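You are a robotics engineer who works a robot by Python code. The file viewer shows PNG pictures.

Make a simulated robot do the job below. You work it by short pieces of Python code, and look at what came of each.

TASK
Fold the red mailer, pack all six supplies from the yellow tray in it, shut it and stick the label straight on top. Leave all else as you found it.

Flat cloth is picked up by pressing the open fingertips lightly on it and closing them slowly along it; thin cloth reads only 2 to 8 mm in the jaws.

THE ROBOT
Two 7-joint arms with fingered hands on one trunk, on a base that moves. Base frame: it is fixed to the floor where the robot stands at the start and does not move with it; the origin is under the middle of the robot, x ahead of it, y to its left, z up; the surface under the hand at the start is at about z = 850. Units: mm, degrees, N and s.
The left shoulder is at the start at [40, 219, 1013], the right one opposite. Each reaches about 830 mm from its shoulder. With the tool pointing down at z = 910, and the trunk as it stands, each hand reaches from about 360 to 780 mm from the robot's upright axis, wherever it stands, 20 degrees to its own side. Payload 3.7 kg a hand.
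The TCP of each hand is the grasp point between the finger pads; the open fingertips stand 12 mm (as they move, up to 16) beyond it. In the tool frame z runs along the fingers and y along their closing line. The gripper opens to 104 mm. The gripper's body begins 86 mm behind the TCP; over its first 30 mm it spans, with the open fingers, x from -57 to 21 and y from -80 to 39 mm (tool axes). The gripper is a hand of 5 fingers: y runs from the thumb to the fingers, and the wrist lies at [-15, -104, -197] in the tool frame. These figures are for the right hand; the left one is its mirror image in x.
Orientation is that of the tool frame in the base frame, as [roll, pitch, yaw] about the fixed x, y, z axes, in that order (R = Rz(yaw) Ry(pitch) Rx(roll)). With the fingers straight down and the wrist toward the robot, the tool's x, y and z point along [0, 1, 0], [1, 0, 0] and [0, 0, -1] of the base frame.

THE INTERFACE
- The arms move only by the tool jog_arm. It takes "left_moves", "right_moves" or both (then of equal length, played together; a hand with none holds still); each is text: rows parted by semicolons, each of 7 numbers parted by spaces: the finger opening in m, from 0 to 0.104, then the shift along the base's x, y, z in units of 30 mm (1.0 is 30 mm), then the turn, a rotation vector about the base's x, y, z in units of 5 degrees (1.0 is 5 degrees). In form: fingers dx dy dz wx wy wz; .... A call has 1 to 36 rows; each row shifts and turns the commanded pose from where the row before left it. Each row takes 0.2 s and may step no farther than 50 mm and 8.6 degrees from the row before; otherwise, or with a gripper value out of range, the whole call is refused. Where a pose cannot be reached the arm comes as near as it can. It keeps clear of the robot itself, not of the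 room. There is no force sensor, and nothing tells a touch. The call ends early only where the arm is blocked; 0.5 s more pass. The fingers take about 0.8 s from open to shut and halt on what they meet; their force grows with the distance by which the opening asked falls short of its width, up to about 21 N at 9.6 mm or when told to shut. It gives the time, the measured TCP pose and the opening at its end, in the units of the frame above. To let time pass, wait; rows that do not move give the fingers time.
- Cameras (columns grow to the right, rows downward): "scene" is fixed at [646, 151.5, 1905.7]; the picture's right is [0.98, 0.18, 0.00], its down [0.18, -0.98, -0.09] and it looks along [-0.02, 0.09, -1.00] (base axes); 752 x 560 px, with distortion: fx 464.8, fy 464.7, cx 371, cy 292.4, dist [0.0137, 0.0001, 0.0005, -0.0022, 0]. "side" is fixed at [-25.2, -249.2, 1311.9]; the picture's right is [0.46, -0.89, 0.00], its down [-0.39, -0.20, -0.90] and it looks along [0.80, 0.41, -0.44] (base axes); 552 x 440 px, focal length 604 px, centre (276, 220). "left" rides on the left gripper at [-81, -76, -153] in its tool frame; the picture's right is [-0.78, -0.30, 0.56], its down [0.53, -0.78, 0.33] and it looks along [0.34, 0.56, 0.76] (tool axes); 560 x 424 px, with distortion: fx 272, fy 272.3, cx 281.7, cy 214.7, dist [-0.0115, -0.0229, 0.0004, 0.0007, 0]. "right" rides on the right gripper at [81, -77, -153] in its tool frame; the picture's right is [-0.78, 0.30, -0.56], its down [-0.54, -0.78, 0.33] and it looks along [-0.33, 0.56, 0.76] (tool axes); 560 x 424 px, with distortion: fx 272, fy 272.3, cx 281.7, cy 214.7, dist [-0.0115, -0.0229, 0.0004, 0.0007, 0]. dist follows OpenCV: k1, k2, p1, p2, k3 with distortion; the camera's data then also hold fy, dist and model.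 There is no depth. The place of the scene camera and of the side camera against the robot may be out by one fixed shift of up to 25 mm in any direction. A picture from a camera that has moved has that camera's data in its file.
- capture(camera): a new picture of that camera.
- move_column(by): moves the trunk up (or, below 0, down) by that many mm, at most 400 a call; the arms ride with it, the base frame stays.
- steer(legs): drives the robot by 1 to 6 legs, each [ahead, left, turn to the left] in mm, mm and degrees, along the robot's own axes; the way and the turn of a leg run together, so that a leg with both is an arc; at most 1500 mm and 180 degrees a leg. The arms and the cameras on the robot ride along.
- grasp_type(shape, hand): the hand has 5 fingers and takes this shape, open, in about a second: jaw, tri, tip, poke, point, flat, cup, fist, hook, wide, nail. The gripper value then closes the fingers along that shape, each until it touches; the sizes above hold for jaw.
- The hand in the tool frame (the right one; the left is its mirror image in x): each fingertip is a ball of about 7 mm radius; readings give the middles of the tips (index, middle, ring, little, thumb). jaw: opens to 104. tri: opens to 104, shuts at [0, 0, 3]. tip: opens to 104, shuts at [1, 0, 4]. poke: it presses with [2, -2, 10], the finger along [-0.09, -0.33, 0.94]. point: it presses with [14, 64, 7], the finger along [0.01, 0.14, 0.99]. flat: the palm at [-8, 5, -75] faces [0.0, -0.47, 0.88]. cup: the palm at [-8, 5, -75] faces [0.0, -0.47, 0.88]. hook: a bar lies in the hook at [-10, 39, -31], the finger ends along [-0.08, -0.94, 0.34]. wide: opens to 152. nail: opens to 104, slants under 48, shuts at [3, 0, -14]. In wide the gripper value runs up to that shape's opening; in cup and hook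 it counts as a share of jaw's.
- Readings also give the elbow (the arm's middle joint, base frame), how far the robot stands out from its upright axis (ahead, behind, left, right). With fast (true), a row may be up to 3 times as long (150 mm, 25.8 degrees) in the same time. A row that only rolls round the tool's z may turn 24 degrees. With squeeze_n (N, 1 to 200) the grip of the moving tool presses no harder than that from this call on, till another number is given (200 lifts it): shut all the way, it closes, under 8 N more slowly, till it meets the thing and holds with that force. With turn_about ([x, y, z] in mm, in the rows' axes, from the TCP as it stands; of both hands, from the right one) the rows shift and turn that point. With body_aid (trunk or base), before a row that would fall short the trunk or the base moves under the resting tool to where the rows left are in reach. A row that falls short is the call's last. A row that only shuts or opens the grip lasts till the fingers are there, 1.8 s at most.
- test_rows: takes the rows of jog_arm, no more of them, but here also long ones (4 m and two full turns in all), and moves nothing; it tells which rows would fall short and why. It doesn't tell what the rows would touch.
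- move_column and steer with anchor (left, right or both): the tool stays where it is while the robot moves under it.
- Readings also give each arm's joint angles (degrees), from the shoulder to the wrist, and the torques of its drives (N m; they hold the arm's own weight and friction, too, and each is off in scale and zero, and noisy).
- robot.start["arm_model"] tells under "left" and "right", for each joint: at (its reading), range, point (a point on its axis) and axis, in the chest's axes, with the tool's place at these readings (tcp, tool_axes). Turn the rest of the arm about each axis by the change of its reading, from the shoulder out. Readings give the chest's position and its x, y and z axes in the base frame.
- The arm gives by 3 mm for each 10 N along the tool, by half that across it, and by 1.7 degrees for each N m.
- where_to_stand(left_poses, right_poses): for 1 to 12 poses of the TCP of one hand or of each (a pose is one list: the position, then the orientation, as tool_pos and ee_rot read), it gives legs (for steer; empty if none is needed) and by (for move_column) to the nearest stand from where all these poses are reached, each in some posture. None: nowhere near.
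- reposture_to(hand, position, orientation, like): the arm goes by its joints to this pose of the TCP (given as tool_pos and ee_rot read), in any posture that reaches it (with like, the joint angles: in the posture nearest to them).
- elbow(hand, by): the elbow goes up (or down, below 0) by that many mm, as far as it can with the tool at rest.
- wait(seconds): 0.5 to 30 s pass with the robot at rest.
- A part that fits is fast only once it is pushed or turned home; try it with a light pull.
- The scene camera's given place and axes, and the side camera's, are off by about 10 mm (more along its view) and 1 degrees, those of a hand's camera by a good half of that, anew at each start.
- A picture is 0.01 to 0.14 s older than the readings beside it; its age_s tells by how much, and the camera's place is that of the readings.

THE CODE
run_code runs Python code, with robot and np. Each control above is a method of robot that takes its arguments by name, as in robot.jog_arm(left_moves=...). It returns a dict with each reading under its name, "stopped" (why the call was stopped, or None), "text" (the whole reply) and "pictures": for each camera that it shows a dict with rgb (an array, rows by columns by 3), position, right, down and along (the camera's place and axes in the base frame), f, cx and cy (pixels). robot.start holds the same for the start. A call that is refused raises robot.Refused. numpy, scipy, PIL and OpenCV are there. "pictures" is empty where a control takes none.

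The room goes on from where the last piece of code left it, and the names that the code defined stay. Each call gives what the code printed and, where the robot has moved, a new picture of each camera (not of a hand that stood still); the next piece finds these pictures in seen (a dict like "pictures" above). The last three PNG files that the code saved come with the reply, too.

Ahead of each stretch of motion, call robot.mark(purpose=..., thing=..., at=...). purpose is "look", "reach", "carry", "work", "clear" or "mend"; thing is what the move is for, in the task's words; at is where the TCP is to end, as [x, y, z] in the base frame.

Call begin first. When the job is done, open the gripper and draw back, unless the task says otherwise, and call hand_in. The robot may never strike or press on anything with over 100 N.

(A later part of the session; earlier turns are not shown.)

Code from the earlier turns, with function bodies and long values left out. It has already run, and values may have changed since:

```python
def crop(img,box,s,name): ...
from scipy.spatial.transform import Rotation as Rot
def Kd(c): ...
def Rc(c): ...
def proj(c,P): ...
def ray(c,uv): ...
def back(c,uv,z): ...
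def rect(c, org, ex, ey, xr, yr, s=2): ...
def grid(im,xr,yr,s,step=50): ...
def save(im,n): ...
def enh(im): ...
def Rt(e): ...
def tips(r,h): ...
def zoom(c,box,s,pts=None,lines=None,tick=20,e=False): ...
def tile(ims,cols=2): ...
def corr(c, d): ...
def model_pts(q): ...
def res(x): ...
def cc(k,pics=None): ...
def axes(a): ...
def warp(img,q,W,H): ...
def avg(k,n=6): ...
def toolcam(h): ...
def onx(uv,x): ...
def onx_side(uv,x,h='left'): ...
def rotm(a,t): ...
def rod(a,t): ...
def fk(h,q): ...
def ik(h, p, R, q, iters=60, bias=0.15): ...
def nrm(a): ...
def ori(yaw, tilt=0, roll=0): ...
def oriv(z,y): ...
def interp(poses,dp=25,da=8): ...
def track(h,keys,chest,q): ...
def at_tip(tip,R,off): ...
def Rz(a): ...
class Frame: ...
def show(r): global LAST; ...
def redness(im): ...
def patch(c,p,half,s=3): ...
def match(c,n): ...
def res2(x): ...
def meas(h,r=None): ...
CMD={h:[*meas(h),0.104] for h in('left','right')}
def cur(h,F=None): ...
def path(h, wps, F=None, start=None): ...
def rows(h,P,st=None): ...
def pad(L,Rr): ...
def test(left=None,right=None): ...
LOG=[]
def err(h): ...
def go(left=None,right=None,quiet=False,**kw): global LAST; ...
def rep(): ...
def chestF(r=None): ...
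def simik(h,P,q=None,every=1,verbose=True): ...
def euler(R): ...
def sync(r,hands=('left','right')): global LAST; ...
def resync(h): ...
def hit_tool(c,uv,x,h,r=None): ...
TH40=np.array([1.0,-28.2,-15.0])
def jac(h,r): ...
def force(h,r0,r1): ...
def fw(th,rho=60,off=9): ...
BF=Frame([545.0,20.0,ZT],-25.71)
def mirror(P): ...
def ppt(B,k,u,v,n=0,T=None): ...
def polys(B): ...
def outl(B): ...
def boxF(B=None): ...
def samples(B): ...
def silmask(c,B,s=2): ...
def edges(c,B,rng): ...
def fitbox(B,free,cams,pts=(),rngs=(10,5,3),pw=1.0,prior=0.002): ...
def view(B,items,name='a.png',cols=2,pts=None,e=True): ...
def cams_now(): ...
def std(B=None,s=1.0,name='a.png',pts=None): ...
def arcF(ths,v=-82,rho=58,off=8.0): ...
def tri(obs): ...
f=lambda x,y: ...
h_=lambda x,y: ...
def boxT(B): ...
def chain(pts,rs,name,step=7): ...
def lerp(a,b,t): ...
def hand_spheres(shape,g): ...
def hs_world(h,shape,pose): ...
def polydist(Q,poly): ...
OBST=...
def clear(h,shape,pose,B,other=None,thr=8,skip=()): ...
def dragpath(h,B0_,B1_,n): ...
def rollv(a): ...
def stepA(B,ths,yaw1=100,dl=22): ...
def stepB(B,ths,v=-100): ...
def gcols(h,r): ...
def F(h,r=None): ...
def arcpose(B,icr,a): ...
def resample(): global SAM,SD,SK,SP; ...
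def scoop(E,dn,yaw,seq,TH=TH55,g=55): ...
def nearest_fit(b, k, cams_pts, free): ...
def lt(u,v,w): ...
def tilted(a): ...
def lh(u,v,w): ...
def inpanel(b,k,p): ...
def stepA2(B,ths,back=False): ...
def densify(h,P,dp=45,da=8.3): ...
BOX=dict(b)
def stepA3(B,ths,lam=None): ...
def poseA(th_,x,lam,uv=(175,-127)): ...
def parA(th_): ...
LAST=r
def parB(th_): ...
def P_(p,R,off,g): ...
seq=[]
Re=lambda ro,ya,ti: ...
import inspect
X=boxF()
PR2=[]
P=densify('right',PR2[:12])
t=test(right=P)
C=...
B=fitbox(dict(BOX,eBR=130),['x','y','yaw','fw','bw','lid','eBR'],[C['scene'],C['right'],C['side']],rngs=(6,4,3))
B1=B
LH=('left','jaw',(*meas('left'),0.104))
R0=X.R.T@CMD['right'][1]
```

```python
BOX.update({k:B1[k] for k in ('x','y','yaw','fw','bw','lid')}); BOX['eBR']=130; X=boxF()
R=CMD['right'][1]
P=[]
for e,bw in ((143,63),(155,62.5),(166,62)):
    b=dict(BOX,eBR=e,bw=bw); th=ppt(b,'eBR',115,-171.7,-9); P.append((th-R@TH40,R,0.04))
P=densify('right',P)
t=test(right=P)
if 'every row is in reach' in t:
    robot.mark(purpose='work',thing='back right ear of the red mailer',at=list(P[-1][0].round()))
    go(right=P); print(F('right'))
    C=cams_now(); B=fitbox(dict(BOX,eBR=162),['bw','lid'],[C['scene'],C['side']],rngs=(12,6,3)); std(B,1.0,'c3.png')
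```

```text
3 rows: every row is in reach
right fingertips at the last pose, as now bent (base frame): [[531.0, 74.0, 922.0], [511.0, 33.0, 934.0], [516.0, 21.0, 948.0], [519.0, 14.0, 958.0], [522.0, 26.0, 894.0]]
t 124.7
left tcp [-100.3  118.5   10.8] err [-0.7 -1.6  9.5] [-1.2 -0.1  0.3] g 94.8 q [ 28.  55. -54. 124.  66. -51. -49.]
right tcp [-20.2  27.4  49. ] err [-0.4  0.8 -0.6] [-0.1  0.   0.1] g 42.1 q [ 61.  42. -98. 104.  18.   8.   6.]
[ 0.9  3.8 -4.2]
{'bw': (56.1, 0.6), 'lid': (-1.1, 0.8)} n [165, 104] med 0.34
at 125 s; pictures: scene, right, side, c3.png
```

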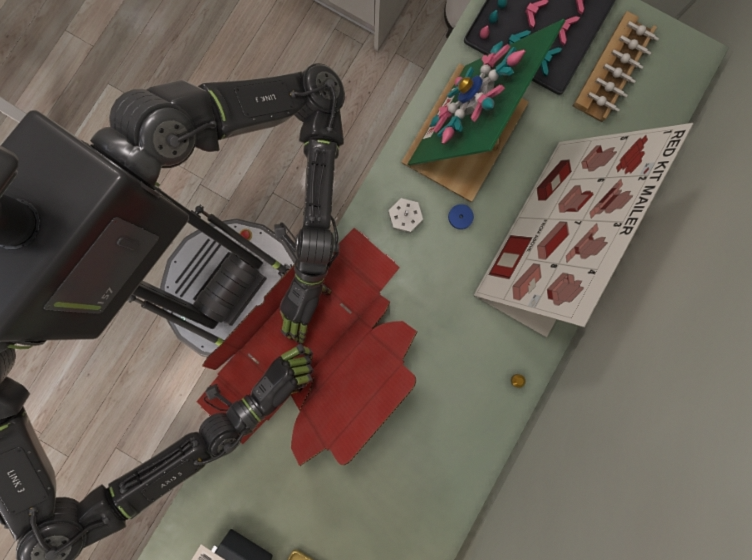

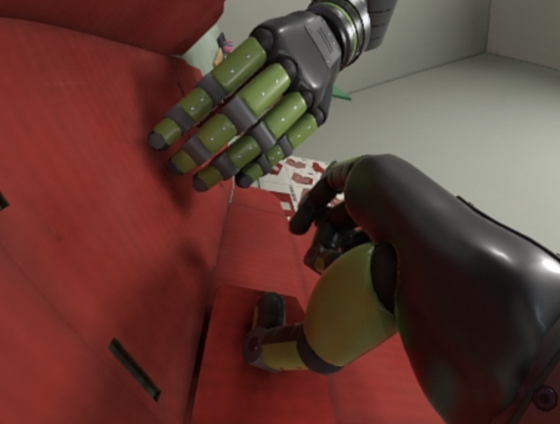

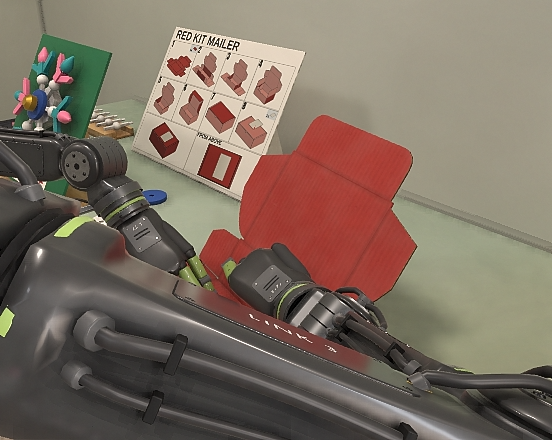

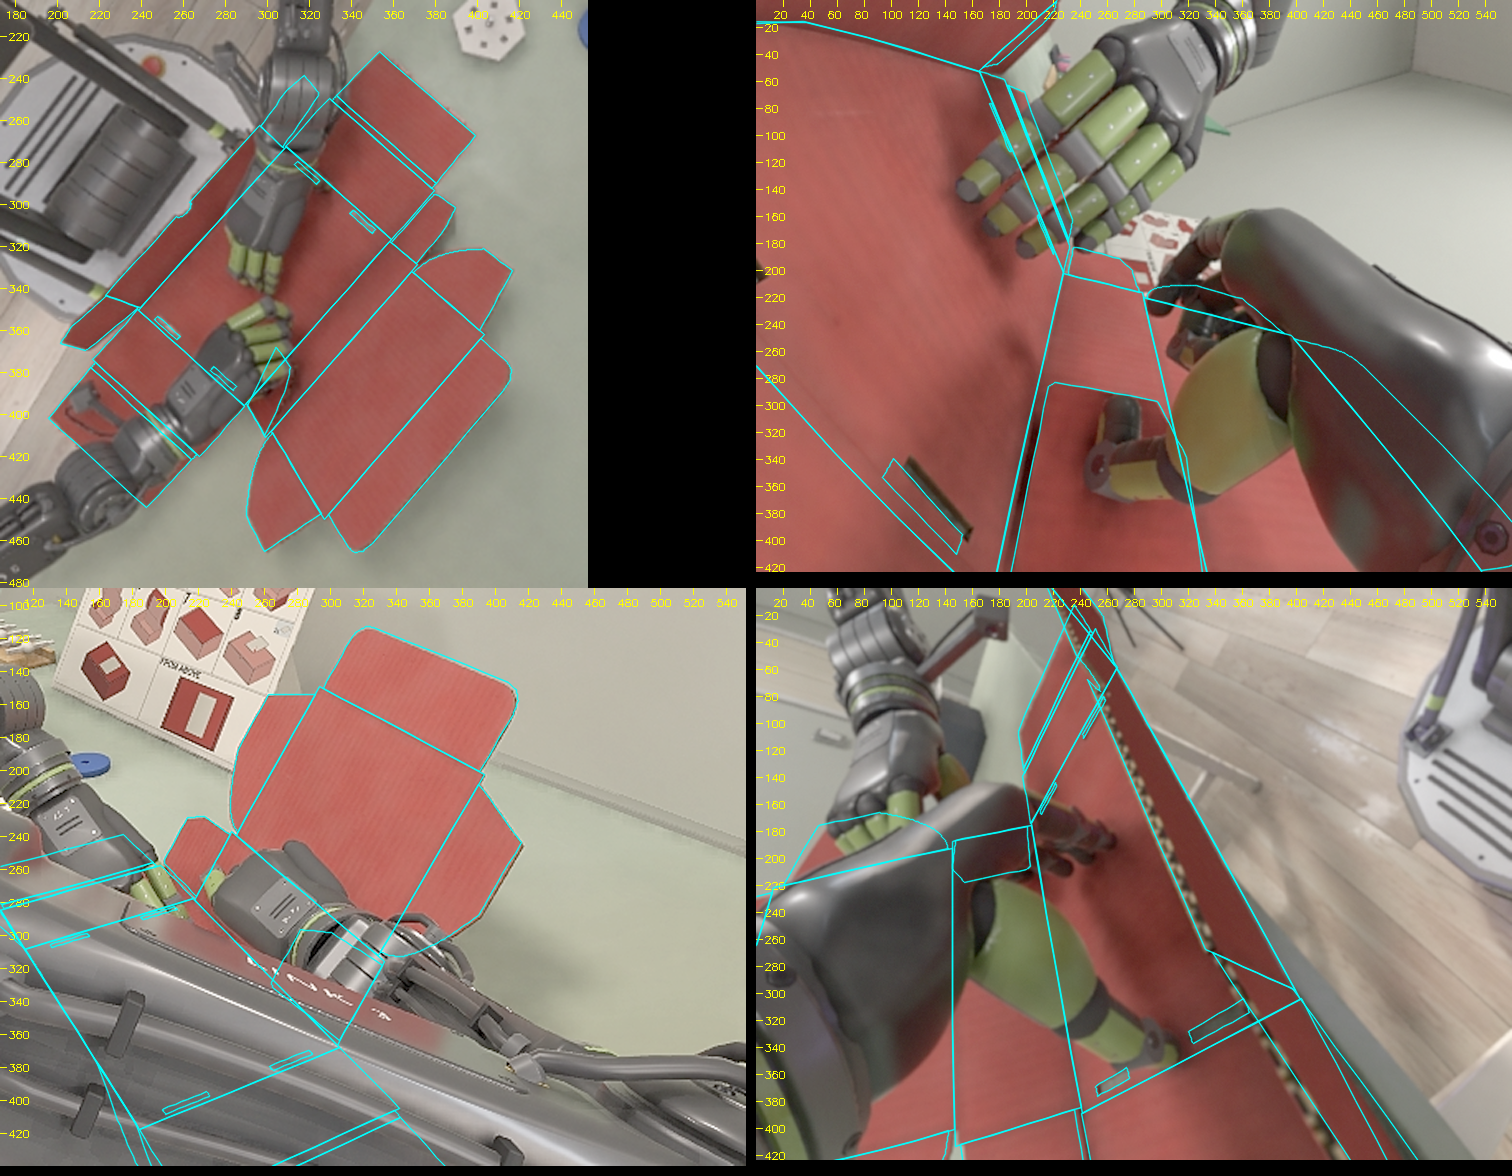

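```python
BOX.update(bw=56.1,lid=-1.1,eBR=160); X=boxF()
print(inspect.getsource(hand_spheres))
Sp,nm=hand_spheres('jaw',104); print([(n,s.round(0).tolist()) for n,s in zip(nm,Sp)])
Sp,nm=hand_spheres('jaw',4); print([(n,s.round(0).tolist()) for n,s in zip(nm,Sp)])
print(OBST)
print(X.l(BF.w([-411,219,372])),X.l(BF.w([-411,-219,372])))
for k,(Fo,ur,vr,H) in OBST.items(): print(k,X.l(Fo.w([np.mean(ur),np.mean(vr),0])).round(),ur,vr,H)
print(X.l(tips(LAST,'left')).round(1))
```

```text
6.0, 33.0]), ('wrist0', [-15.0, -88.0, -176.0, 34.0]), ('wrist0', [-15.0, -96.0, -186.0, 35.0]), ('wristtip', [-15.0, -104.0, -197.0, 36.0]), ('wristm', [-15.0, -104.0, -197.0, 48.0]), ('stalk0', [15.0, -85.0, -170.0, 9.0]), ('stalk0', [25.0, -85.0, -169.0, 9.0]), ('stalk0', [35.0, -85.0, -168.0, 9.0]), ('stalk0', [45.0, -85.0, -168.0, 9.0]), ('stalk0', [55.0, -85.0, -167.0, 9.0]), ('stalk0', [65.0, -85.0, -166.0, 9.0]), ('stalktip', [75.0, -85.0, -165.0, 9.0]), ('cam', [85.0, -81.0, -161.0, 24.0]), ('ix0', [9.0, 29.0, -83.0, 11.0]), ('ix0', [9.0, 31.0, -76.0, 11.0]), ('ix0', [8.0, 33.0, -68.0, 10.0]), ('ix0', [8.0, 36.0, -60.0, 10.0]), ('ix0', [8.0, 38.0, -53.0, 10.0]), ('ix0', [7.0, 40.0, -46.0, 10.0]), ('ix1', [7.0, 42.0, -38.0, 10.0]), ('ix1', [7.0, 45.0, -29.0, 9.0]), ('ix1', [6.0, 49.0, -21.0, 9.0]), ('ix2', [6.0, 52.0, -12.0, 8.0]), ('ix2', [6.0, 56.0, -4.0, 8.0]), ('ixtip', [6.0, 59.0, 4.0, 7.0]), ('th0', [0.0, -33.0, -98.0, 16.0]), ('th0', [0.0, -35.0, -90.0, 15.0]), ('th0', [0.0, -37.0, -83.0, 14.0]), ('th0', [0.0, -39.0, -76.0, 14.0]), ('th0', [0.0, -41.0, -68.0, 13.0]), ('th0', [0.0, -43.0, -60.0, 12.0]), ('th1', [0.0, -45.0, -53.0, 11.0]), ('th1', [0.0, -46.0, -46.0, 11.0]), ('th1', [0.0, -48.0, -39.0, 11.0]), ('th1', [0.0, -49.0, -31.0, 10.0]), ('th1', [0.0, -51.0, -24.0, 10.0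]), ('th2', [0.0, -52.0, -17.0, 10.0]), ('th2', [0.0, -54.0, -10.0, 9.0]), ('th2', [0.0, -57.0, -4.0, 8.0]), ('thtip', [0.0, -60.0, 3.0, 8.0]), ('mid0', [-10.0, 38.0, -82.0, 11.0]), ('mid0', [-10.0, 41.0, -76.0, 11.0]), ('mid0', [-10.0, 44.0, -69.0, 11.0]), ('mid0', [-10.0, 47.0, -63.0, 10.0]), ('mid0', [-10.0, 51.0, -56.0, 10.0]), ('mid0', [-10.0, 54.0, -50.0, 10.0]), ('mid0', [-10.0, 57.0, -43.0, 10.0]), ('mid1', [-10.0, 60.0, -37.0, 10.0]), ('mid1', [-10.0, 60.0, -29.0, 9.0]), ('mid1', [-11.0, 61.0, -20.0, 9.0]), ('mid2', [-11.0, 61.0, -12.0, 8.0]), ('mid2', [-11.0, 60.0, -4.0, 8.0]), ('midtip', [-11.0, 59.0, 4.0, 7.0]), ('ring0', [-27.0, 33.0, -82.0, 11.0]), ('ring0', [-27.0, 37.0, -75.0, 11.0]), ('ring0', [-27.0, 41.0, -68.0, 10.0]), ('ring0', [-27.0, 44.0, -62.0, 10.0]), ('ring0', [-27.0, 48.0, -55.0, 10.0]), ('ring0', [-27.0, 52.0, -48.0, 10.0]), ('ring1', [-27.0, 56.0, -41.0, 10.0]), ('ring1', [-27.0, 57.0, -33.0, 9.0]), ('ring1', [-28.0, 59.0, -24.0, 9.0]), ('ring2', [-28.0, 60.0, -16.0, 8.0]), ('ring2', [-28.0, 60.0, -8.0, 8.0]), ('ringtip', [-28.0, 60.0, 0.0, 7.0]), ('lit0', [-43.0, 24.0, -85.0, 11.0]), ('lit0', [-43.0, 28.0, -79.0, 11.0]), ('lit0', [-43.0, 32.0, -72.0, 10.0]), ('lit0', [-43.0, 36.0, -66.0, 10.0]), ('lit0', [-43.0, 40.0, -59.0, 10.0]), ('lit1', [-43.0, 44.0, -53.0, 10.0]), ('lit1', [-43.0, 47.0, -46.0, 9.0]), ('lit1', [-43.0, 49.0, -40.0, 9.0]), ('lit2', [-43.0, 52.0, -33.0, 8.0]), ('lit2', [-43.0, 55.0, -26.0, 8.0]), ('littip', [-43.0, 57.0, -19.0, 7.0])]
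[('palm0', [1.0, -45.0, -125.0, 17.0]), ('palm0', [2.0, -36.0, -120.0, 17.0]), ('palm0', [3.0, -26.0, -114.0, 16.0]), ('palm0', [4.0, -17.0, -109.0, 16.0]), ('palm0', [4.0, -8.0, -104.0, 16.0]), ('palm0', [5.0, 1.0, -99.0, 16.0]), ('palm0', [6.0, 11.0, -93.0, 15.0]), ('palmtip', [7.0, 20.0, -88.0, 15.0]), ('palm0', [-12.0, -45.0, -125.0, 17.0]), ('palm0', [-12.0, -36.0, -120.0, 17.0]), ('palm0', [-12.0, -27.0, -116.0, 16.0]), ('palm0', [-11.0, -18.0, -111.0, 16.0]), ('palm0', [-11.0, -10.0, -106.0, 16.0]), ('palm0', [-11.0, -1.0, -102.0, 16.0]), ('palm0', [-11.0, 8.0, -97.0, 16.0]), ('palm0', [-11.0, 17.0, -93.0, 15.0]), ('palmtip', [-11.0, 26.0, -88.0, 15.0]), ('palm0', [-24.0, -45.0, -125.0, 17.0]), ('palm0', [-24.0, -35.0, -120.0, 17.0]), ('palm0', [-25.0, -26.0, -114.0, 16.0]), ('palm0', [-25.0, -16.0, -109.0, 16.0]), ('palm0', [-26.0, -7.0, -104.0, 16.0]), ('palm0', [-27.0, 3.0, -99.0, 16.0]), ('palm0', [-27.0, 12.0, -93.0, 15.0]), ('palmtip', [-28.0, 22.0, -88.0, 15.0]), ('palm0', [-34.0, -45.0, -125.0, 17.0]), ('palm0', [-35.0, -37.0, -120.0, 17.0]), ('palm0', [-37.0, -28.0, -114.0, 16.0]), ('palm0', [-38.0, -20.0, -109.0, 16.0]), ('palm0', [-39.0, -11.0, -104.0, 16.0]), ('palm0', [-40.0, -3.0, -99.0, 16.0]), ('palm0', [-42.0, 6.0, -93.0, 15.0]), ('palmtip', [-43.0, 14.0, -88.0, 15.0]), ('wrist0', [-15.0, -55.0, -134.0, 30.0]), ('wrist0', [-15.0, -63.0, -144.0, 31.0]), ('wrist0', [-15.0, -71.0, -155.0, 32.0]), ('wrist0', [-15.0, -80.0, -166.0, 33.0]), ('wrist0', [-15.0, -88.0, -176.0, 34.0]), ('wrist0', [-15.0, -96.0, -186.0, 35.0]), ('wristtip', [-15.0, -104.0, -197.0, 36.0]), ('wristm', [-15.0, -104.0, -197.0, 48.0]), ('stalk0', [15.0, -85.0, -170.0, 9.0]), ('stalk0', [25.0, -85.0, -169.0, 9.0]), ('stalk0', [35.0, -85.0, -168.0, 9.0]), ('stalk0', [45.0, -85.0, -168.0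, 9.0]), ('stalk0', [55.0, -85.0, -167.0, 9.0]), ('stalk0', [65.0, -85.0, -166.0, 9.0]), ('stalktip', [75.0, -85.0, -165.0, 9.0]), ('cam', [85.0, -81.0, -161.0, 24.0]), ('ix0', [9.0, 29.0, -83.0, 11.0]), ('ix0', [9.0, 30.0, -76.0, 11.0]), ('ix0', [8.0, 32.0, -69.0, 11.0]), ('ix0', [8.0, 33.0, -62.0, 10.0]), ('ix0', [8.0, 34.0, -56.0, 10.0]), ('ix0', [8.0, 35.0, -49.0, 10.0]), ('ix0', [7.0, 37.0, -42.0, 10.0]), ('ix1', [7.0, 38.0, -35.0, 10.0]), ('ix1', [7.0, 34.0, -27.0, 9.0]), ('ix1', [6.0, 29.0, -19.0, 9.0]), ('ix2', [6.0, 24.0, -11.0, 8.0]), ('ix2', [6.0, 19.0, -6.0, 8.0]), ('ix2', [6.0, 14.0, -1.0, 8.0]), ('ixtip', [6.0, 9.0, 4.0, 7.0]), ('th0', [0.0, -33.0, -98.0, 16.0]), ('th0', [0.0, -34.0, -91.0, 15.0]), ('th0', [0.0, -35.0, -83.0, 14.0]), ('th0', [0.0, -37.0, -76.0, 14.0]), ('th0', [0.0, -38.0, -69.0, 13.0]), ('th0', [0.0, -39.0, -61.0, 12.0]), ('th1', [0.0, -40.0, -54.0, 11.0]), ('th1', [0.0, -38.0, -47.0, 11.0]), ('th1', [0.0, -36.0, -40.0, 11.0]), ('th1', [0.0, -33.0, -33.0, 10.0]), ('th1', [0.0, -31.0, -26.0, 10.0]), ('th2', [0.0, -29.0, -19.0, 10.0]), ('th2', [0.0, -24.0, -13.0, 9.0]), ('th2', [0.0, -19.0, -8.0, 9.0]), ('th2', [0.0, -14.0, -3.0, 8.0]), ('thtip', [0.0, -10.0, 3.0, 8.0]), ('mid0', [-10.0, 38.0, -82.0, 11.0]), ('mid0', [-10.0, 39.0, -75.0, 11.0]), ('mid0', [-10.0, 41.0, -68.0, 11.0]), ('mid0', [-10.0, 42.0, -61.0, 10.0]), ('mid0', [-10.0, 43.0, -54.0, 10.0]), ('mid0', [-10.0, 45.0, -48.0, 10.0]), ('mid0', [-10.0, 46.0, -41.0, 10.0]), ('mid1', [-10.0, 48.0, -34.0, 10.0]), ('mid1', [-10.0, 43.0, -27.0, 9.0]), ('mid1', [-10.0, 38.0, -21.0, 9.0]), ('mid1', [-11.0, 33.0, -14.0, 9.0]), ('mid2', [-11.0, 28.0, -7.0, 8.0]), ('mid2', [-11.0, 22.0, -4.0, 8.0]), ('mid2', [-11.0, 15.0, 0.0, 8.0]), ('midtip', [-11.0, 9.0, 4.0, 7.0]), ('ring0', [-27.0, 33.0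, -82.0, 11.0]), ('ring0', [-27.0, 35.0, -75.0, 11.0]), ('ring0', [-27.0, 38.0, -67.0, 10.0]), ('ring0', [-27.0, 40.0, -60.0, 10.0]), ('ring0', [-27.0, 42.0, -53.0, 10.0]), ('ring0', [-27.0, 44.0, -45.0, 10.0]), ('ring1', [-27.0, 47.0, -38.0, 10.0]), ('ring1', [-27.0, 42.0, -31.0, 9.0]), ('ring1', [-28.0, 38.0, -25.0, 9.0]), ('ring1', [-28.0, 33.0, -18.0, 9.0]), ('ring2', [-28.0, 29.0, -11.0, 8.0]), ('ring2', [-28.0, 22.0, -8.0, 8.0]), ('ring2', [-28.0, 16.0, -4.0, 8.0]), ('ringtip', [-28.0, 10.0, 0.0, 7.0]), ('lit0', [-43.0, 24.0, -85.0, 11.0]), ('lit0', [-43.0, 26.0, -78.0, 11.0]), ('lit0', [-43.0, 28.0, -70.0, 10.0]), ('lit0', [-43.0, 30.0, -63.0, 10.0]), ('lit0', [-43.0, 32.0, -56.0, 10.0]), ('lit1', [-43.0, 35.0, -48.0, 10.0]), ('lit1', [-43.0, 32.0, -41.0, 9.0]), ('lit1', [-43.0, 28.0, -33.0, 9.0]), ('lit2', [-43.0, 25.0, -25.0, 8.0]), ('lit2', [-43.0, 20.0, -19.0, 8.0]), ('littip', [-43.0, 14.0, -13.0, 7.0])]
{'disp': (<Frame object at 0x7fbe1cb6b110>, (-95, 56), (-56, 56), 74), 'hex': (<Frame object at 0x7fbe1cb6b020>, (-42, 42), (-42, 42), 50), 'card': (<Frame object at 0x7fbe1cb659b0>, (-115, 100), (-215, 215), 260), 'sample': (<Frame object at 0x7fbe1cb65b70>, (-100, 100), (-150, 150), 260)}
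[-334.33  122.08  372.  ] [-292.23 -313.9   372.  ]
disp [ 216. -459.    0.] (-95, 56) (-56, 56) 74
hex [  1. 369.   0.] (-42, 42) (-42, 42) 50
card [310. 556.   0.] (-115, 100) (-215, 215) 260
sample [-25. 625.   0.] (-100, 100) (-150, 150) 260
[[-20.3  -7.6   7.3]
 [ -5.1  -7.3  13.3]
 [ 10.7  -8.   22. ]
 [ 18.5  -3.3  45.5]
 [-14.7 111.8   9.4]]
at 125 s; pictures: none, as the robot has not moved
```

```python
def tipoff(h,g,name,shape='jaw'):
    Sp,nm=hand_spheres(shape,g); q=Sp[nm.index(name),:3].copy()
    if h=='left': q[0]*=-1
    return q
def pose_tip(h,name,tipw,Rb,g,shape='jaw'):
    R=X.R@Rb; return (np.array(tipw)-R@tipoff(h,g,name,shape),R,g/1000)
def shake(h,phi,psi=0,chi=0):
    s=-1 if h=='left' else 1
    R=oriv([0,s*np.cos(np.radians(phi)),-np.sin(np.radians(phi))],[1,0,0])
    return Rz(chi)@rollv(psi)@R
LH=('left','jaw',(*meas('left'),0.104))
# right hand: ease back, rise, go over the floor
R=CMD['right'][1]; Rb=X.R.T@R
PA=[]
for e in (140,116,94,74):
    b=dict(BOX,eBR=e); th=ppt(b,'eBR',117,-171.7,-9); PA.append((th-R@TH40,R,0.04)); print(e,X.l(th).round(),clear('right','nail',PA[-1],b,other=LH,thr=5))
Bn=dict(BOX,eBR=81)
Rp=rollv(20)@ori(90)
PB=path('right',[([-8,-100,52],Rp,40,22,8)],X,start=(X.l(PA[-1][0]),Rb,40))
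for p in PB: print(X.l(p[0]).round(),clear('right','nail',p,Bn,other=LH,thr=6))
print('jaw',clear('right','jaw',(PB[-1][0],PB[-1][1],0.104),Bn,other=LH,thr=10))
ps=(X.w([-8,-100,12]),X.R@Rp,0.104); print(clear('right','jaw',ps,Bn,other=LH,thr=10))
RH=('right','jaw',ps)
print('--- left')
steps=[# bw,e,h,s,n,phi,psi,chi,g
(56,0,55,58,-14,45,10,0,40),(56,15,53,55,-9,42,10,0,48),(56,35,51,54,-9,36,8,0,60),(56,55,49,53,-9,30,6,0,72),(56,75,47,52,-9,24,4,0,80),(56,95,45,50,-9,20,2,0,80),
(62,115,47,46,-9,16,0,0,64),(70,135,50,42,-9,14,0,0,42),(78,155,53,38,-9,12,0,0,22),(85,178,55,36,-9,12,0,0,4)]
PL=[]
for bw,e,hh,s,n,phi,psi,chi,g in steps:
    b=dict(Bn,bw=bw,eBL=e); th=ppt(b,'eBL',77.2+hh,115.7+s,n); p=pose_tip('left','thtip',th,shake('left',phi,psi,chi),g); PL.append(p)
    ix=p[0]+p[1]@tipoff('left',g,'ixtip'); rg=p[0]+p[1]@tipoff('left',g,'ringtip')
    print(bw,e,X.l(th).round(),'ix',inpanel(b,'bw',ix),'ring',inpanel(b,'bw',rg),clear('left','jaw',p,b,other=RH,thr=6))
simik('left',PL);
```

```text
140 [ 64. -79.  58.] {'eBR': (0, 'thtip')}
116 [ 54. -99.  65.] {'eBR': (0, 'thtip')}
94 [  53. -121.   66.] {'eBR': (0, 'thtip')}
74 [  57. -140.   63.] {'eBR': (0, 'thtip')}
[  43. -107.   64.] {'eBR': (3, 'thtip')}
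[  30. -105.   61.] {'eBR': (2, 'thtip')}
[  17. -103.   58.] {}
[   5. -102.   55.] {}
[  -8. -100.   52.] {}
jaw {}
{'base': (-3, 'ixtip'), 'oR': (-1, 'thtip'), 'table': (0, 'ixtip'), 'other': (9, 'mid2')}
--- left
56 0 [120. 174.  39.] ix [172.7 168.9 -50.6] ring [158.1 195.2 -66.1] {'eBL': (-7, 'th2')}
56 15 [102. 171.  49.] ix [176.4 166.5 -36.7] ring [160.9 191.7 -53.1] {'eBL': (-8, 'th2')}
56 35 [ 86. 165.  57.] ix [181.3 160.9 -28.8] ring [163.3 183.6 -46.3] {'eBL': (-1, 'th2')}
56 55 [ 73. 153.  64.] ix [185.5 149.8 -24.9] ring [165.2 169.7 -43.2] {'eBL': (0, 'thtip')}
56 75 [ 64. 138.  67.] ix [186.4 134.7 -23.4] ring [164.  151.6 -42.2] {'eBL': (0, 'thtip'), 'dL': (1, 'ix1')}
56 95 [ 60. 120.  67.] ix [182.1 117.5 -22.7] ring [158.1 132.4 -41.3] {'eBL': (0, 'thtip'), 'dL': (-4, 'ix0')}
62 115 [ 59. 104.  64.] ix [166.  102.  -21.2] ring [138.8 114.7 -36.8] {'eBL': (0, 'thtip'), 'dL': (0, 'ix0'), 'hex': (3, 'wristm')}
70 135 [60. 92. 61.] ix [151.8  90.1 -15.1] ring [122.3 101.8 -26.9] {'eBL': (0, 'thtip'), 'dL': (5, 'ix0'), 'hex': (-1, 'wristm')}
78 155 [65. 85. 58.] ix [143.4  83.  -10.3] ring [112.2  93.5 -18. ] {'bw': (2, 'ixtip'), 'lid': (3, 'ixtip'), 'eBL': (0, 'thtip'), 'hex': (-4, 'wristm')}
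85 178 [72. 80. 57.] ix [139.5  78.   -7.7] ring [107.6  88.5 -11.5] {'bw': (-1, 'ixtip'), 'lid': (3, 'ixtip'), 'eBL': (0, 'thtip'), 'hex': (-1, 'wristm')}
0 [ 73. 226.  46.] [ 24.  53. -35.  88. 103. -33.  -3.] 0.0 0.0 [-318.  465.  195.] [-38. 387. 155.]
1 [ 59. 225.  56.] [ 18.  51. -27.  90. 103. -37.  -3.] 0.0 0.0 [-334.  460.  181.] [-49. 393. 157.]
2 [ 49. 220.  64.] [ 14.  46. -18.  90. 103. -44.  -3.] 0.0 0.0 [-342.  444.  160.] [-53. 399. 152.]
3 [ 40. 209.  69.] [ 12.  41. -11.  89. 102. -50.  -1.] 0.0 0.0 [-347.  423.  138.] [-55. 398. 144.]
4 [ 34. 194.  72.] [ 10.  35.  -6.  89. 101. -55.   1.] 0.0 0.0 [-349.  399.  119.] [-56. 390. 131.]
5 [ 29. 177.  70.] [  9.  30.  -4.  89.  99. -58.   3.] 0.0 0.0 [-351.  378.  104.] [-58. 377. 119.]
6 [ 18. 162.  65.] [  7.  27.  -2.  89.  98. -59.   5.] 0.0 0.0 [-360.  360.   93.] [-67. 365. 105.]
7 [  8. 151.  61.] [  5.  24.   0.  91.  97. -60.   5.] 0.0 0.0 [-371.  346.   84.] [-78. 356.  95.]
8 [  1. 145.  59.] [  3.  21.   2.  91.  97. -61.   4.] 0.0 0.0 [-377.  334.   78.] [-84. 350.  85.]
9 [ -1. 140.  58.] [  3.  21.   2.  92.  97. -61.   4.] 0.0 0.0 [-379.  332.   77.] [-86. 345.  84.]
at 125 s; pictures: none, as the robot has not moved
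```

```python
def chk(h,P,B,other=None,thr=6,shape='jaw',every=1):
    for i,p in enumerate(P):
        if i%every: continue
        o=other[min(i,len(other)-1)] if isinstance(other,list) else other
        c=clear(h,shape,p,B[i] if isinstance(B,list) else B,other=o,thr=thr)
        if c: print(' ',h,i,X.l(p[0]).round(),c)
def loc(p): return X.l(p[0]),X.R.T@p[1],p[2]*1000
steps=[(56,0,55,58,-22,45,10,-12,44),(56,14,53,55,-13,42,10,-12,54),(56,35,51,54,-10,36,8,-10,66),(56,55,49,53,-9,29,6,-8,78),(56,75,47,52,-9,22,4,-6,88),(56,95,45,50,-9,18,2,-4,88),
(60,115,46,46,-9,15,0,-2,68),(68,135,49,42,-9,14,0,0,42),(77,155,52,38,-9,14,0,0,21),(85,178,54,37,-9,14,0,0,4)]
PL=[];BL=[]
for bw,e,hh,s,n,phi,psi,chi,g in steps:
    b=dict(Bn,bw=bw,eBL=e); th=ppt(b,'eBL',77.2+hh,115.7+s,n); p=pose_tip('left','thtip',th,shake('left',phi,psi,chi),g); PL.append(p);BL.append(b)
chk('left',PL,BL,RH)
p0,R0_,g0=loc(PL[0]); print(p0)
c0=cur('left',X); print(c0[0])
Rm=Rot.from_rotvec(Rot.from_matrix(R0_@c0[1].T).as_rotvec()*0.2).as_matrix()@c0[1]
PT=path('left',[(c0[0]+[0,0,22],None,104,22),([-5,95,70],Rm,95,35),(p0+[-8,52,38],R0_,g0,35),(p0+[2,36,10],R0_,g0,35),(p0,R0_,g0,20)],X)
print(len(PT)); chk('left',PT,Bn,None,thr=10)
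simik('left',PT+PL,every=4)
c=C['side']; pts=[X.w([1,369,0]),X.w([1,369,50])]
first=robot.start['pictures']
print(LOG[0]['pictures'].keys())
view(None,[(C['scene'],(370,180,490,250),6),(C['side'],(60,170,200,250),5)],'c4.png',pts=pts)
```

```text
left 0 [155. 170.  42.] {'eBL': (1, 'th2')}
  left 1 [140. 167.  54.] {'eBL': (-2, 'th2')}
  left 2 [126. 161.  64.] {'eBL': (1, 'thtip')}
  left 3 [119. 149.  70.] {'eBL': (0, 'thtip'), 'dL': (5, 'ix1')}
  left 4 [115. 135.  72.] {'eBL': (0, 'thtip'), 'dL': (1, 'ix0')}
  left 5 [112. 119.  70.] {'eBL': (0, 'thtip'), 'dL': (-2, 'ix0'), 'hex': (6, 'wristm')}
  left 6 [102. 106.  65.] {'eBL': (0, 'thtip'), 'dL': (1, 'ix0'), 'hex': (-1, 'wristm')}
  left 7 [91. 95. 61.] {'lid': (6, 'ixtip'), 'eBL': (0, 'thtip'), 'dL': (3, 'ix0'), 'hex': (-1, 'wristm')}
  left 8 [83. 88. 58.] {'bw': (1, 'ixtip'), 'lid': (2, 'ixtip'), 'eBL': (0, 'thtip'), 'hex': (1, 'wristm')}
  left 9 [81. 82. 57.] {'bw': (-1, 'ixtip'), 'lid': (4, 'ixtip'), 'eBL': (0, 'thtip'), 'hex': (5, 'wristm')}
[154.69 169.67  41.87]
[-14.89  53.57   1.3 ]
17
  left 0 [-15.  54.  23.] {'base': (8, 'ixtip')}
  left 8 [ 71. 158.  75.] {'dL': (2, 'ring2')}
  left 9 [ 86. 171.  76.] {'dL': (-1, 'mid2')}
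  left 10 [101. 184.  77.] {'dL': (3, 'mid1')}
  left 16 [155. 170.  42.] {'eBL': (1, 'th2')}
0 [-100.  120.   23.] [ 29.  55. -53. 126.  66. -53. -48.] 0.0 0.0 [-310.  470.  207.] [-142.  230.  214.]
4 [-69. 172.  71.] [ 29.  64. -43. 118.  93. -50. -45.] 0.0 0.0 [-330.  497.  244.] [-104.  310.  243.]
8 [ -4. 216.  75.] [ 23.  54. -26.  98. 103. -58. -37.] 0.0 0.0 [-325.  472.  202.] [-46. 382. 219.]
12 [ 61. 261.  79.] [ 25.  43. -13.  78.  99. -67. -21.] 0.0 0.0 [-297.  431.  166.] [ -5. 441. 194.]
16 [ 80. 219.  42.] [ 25.  34. -12.  75.  92. -63. -16.] 0.0 0.0 [-287.  394.  139.] [  6. 400. 151.]
20 [ 43. 203.  70.] [ 17.  32.  -4.  81.  98. -67.  -6.] 0.0 0.0 [-317.  386.  120.] [-25. 404. 141.]
24 [  9. 151.  61.] [  5.  23.   1.  90.  96. -61.   5.] 0.0 0.0 [-369.  341.   82.] [-76. 355.  94.]
26 [ -1. 139.  57.] [  3.  22.   1.  93.  95. -60.   5.] 0.0 0.0 [-380.  336.   79.] [-87. 343.  90.]
dict_keys([])
at 125 s; pictures: c4.png
```

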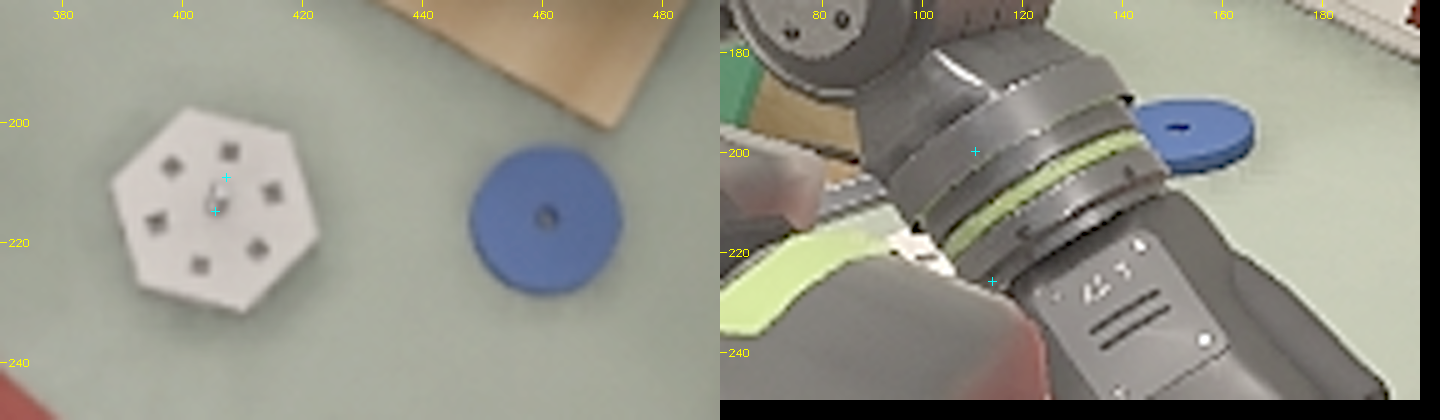

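```python
def slerp(Ra,Rb,t): return Rot.from_rotvec(Rot.from_matrix(Rb@Ra.T).as_rotvec()*t).as_matrix()@Ra
PT1=path('left',[(c0[0]+[0,0,24],None,104,24),([-8,100,62],slerp(c0[1],R0_,0.2),95,35),([45,185,78],slerp(c0[1],R0_,0.6),70,35)],X)
PT2=path('left',[(p0+[-8,48,26],R0_,g0,35),(p0+[1,30,8],R0_,g0,35),(p0,R0_,g0,16)],X,start=loc(PT1[-1]))
print(len(PT1),len(PT2),len(PA),len(PB)); chk('left',PT1+PT2,Bn,None,thr=10)
PRa=densify('right',PA+PB); hold=[tuple(CMD['left'])]*len(PA)
PLa=hold+PT1
n=max(len(PRa),len(PLa)); print(len(PRa),len(PLa))
t=test(left=PLa+[PLa[-1]]*(n-len(PLa)),right=PRa+[PRa[-1]]*(n-len(PRa)))
if 'every row is in reach' in t:
    robot.mark(purpose='reach',thing='red mailer: floor panel (right hand), back left ear (left hand)',at=list(PRa[-1][0].round()))
    go(left=PLa,right=PRa)
    LAST=robot.grasp_type(shape='jaw',hand='right'); CMD['right'][2]=0.104; rep()
    C=cams_now(); B=fitbox(dict(Bn),['x','y','yaw','fw','bw','lid','eBR','eBL'],[C['scene'],C['side'],C['right'],C['left']],rngs=(10,5,3)); std(B,1.0,'c5.png')
```

```text
9 8 4 5
  left 0 [-15.  54.  25.] {'base': (10, 'ixtip')}
  left 15 [155. 185.  46.] {'eBL': (9, 'th2')}
  left 16 [155. 170.  42.] {'eBL': (1, 'th2')}
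9 13
13 rows: every row is in reach
left fingertips at the last pose, as now bent (base frame): [[634.0, 197.0, 945.0], [651.0, 199.0, 940.0], [668.0, 202.0, 939.0], [685.0, 213.0, 951.0], [613.0, 309.0, 911.0]]
right fingertips at the last pose, as now bent (base frame): [[442.0, 64.0, 915.0], [424.0, 37.0, 949.0], [433.0, 29.0, 963.0], [439.0, 23.0, 973.0], [410.0, 17.0, 915.0]]
t 130.7
left tcp [-26.6 246.   77.7] err [ 0.8  0.9 -0.3] [-0.2  0.1  0.1] g 70.5 q [ 24.  67. -36. 101. 118. -49. -45.]
right tcp [-109.9  -32.8   51.7] err [-2.4  0.6 -0.3] [-0.1  0.   0.1] g 41.2 q [  77.   42. -107.  132.   34.  -46.   19.]
t 131.6
left tcp [-26.6 245.8  77.7] err [ 0.8  0.6 -0.3] [-0.2  0.1  0.1] g 70.5 q [ 24.  67. -36. 101. 118. -49. -45.]
right tcp [-109.8  -32.8   51.6] err [-2.3  0.6 -0.4] [-0.1  0.   0.1] g 92.2 q [  77.   42. -107.  132.   34.  -46.   19.]
{'x': (-88.9, 0.1), 'y': (65.8, 0.2), 'yaw': (-5.6, 0.0), 'fw': (70.2, 0.2), 'bw': (57.3, 0.5), 'lid': (-3.1, 0.7), 'eBR': (96.0, 1.7), 'eBL': (-1.8, 0.7)} n [157, 74, 103, 128] med 0.43
at 132 s; pictures: scene, right, left, side, c5.png
```

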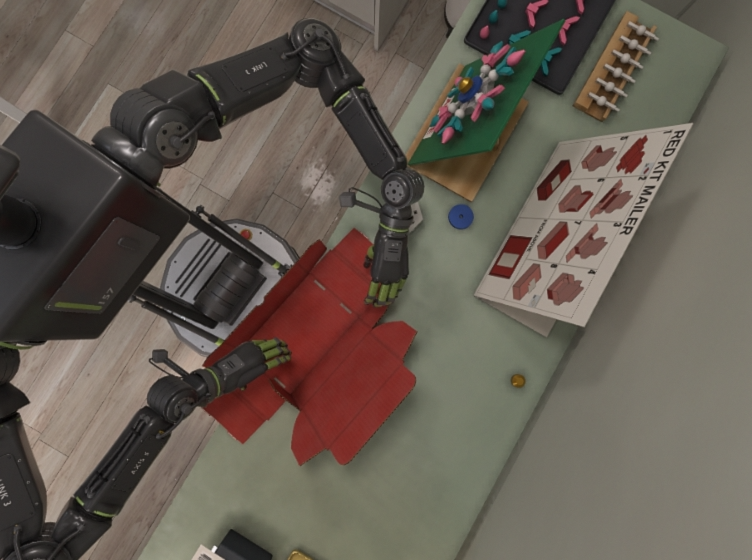

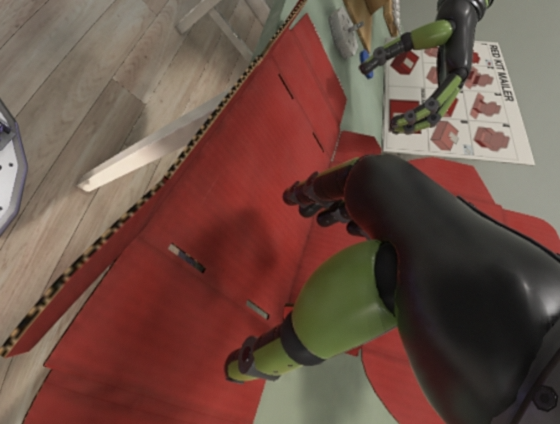

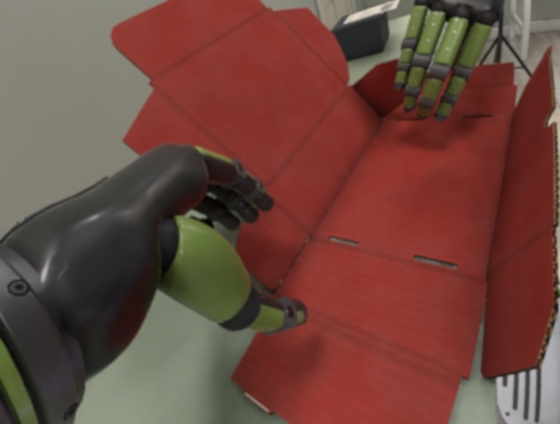

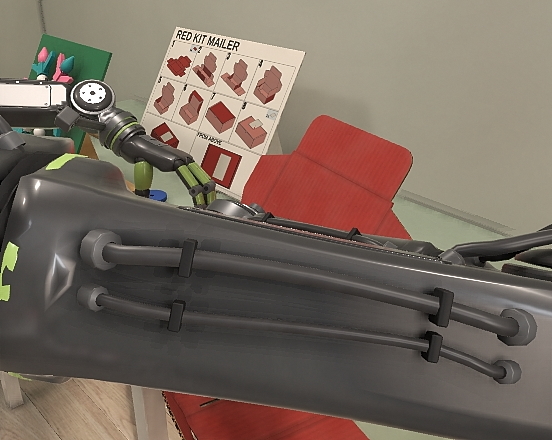

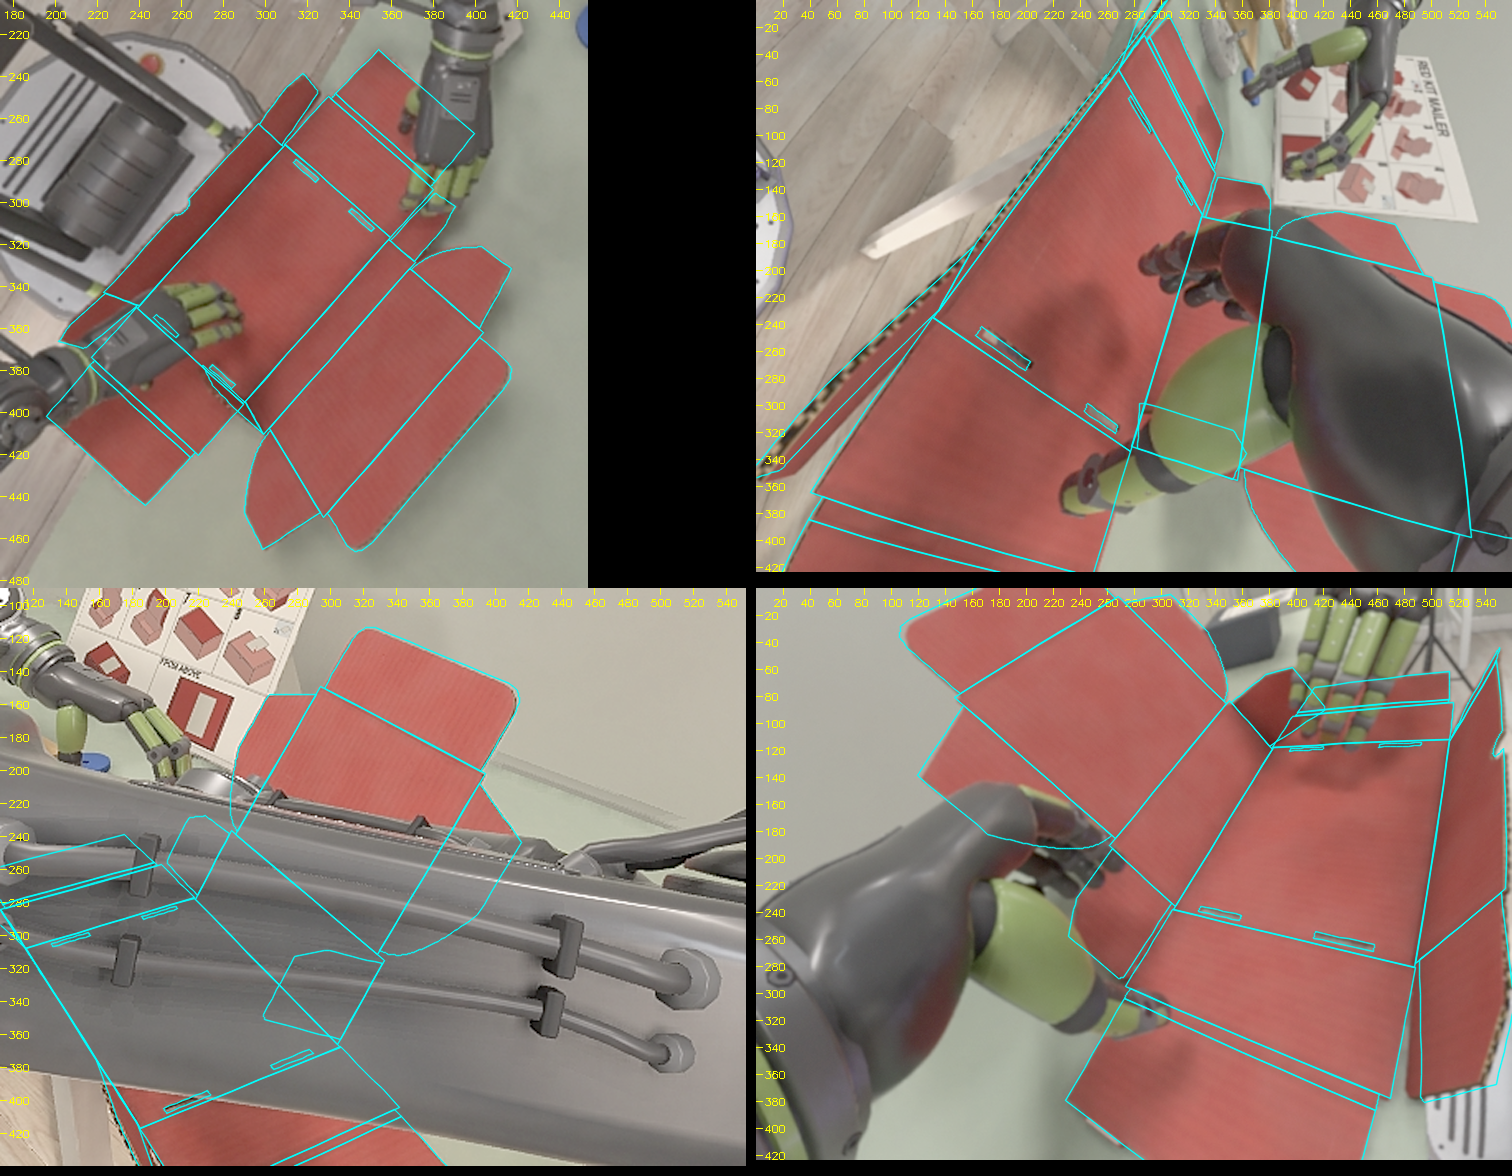

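```python
B2=B
ims=[]
cl=C['left']; cs=C['scene']
view(None,[(cl,(330,40,450,130),6),(cs,(255,350,315,420),8),(C['right'],(260,270,380,380),5)],'c6.png',cols=2)
for e in (80,85,90,95,100):
    b=dict(B2,eBR=e)
    print(e,[proj(c,ppt(b,'eBR',u,v)).round(1).tolist() for c in (cl,cs) for u,v in ((130.2,-187.6),(142,-164),(82,-186.5))], proj(C['right'],ppt(b,'eBR',82,-186.5)).round(1))
```

```text
80 [[401.3, 52.5], [380.1, 59.6], [424.3, 82.3], [268.6, 394.7], [279.4, 401.4], [264.1, 384.4]] [276.  326.1]
85 [[400.5, 54.1], [379.3, 60.7], [423.7, 84.1], [270.3, 392.3], [280.6, 399.8], [265.7, 382.0]] [278.8 316.8]
90 [[399.2, 56.0], [378.4, 61.9], [422.7, 86.2], [272.3, 389.9], [281.9, 398.2], [267.6, 379.8]] [281.5 308. ]
95 [[397.5, 58.2], [377.2, 63.4], [421.3, 88.7], [274.5, 387.7], [283.3, 396.7], [269.6, 377.7]] [284.2 299.6]
100 [[395.4, 60.8], [375.8, 65.1], [419.5, 91.4], [276.8, 385.6], [284.9, 395.3], [271.8, 375.7]] [286.7 291.9]
at 132 s; pictures: c6.png
```

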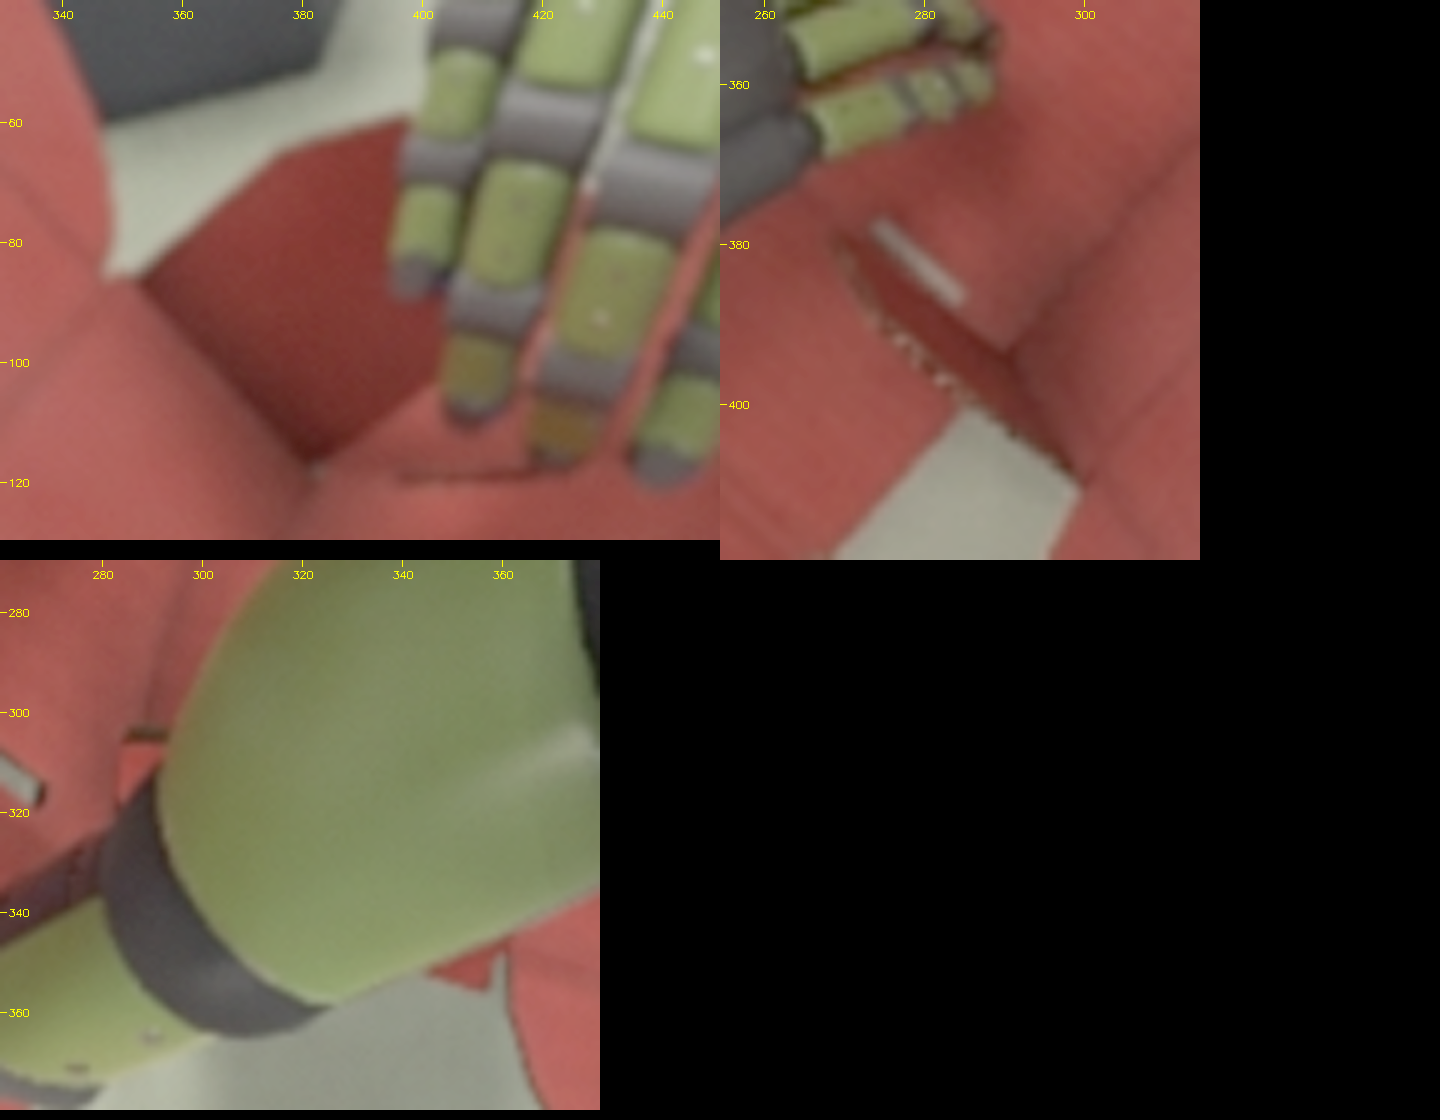

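```python
BOX.update({k:B2[k] for k in ('x','y','yaw','fw')}); BOX.update(bw=56.5,lid=-2,eBR=91); X=boxF(); Bn=dict(BOX)
PL=[];BL=[]
for bw,e,hh,s,n,phi,psi,chi,g in steps:
    b=dict(Bn,bw=max(bw,56.5),eBL=e); th=ppt(b,'eBL',77.2+hh,115.7+s,n); p=pose_tip('left','thtip',th,shake('left',phi,psi,chi),g); PL.append(p);BL.append(b)
p0,R0_,g0=loc(PL[0])
PT2=path('left',[(p0+[-8,48,26],R0_,g0,35),(p0+[1,30,8],R0_,g0,35),(p0,R0_,g0,16)],X)
PRb=path('right',[([-3,-96,20],Rp,104,12),([-3,-96,2.5],Rp,104,5)],X)
chk('right',PRb[:4],Bn,None,thr=8); chk('left',PT2,Bn,None,thr=8); print(len(PT2),len(PRb))
n=max(len(PT2),len(PRb))
t=test(left=PT2+[PT2[-1]]*(n-len(PT2)),right=PRb+[PRb[-1]]*(n-len(PRb))); test(left=PT2+densify('left',PT2+PL)[len(PT2):])
if 'every row is in reach' in t:
    robot.mark(purpose='reach',thing='red mailer: floor panel (right hand), back left ear (left hand)',at=list(PT2[-1][0].round()))
    go(left=PT2,right=PRb); print(F('right'),F('left'))
    C=cams_now(); std(Bn,1.0,'c7.png')
    print(inpanel(Bn,'eBL',tips(LAST,'left')[4]))
```

```text
right 2 [ -3. -96.  20.] {'base': (5, 'ixtip'), 'oR': (7, 'thtip'), 'table': (8, 'ixtip')}
  right 3 [ -3. -96.  16.] {'base': (0, 'ixtip'), 'oR': (2, 'thtip'), 'table': (3, 'ixtip')}
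  left 7 [154. 170.  42.] {'eBL': (1, 'th2')}
8 7
8 rows: every row is in reach
left fingertips at the last pose, as now bent (base frame): [[739.0, 149.0, 902.0], [749.0, 157.0, 890.0], [760.0, 165.0, 882.0], [775.0, 180.0, 880.0], [682.0, 210.0, 884.0]]
right fingertips at the last pose, as now bent (base frame): [[466.0, 89.0, 847.0], [481.0, 82.0, 852.0], [493.0, 75.0, 862.0], [499.0, 69.0, 885.0], [410.0, -13.0, 850.0]]
18 rows: every row is in reach
left fingertips at the last pose, as now bent (base frame): [[639.0, 119.0, 913.0], [641.0, 123.0, 896.0], [646.0, 129.0, 882.0], [655.0, 143.0, 869.0], [568.0, 166.0, 907.0]]
t 136.0
left tcp [ 81.9 219.9  43.1] err [0.7 0.2 0.8] [ 0.1 -0.1  0.1] g 44.0 q [ 35.  49. -43.  75. 118. -45. -22.]
right tcp [-103.6  -27.1   10. ] err [-2.4  2.3  7.5] [ 1.  -0.2  0.1] g 97.5 q [  71.   41. -108.  126.   27.  -42.   18.]
[  7.4   7.5 -24.1] [-1.5  1.4  1.1]
[133.8 174.2 -21.9]
at 136 s; pictures: scene, right, left, side, c7.png
```

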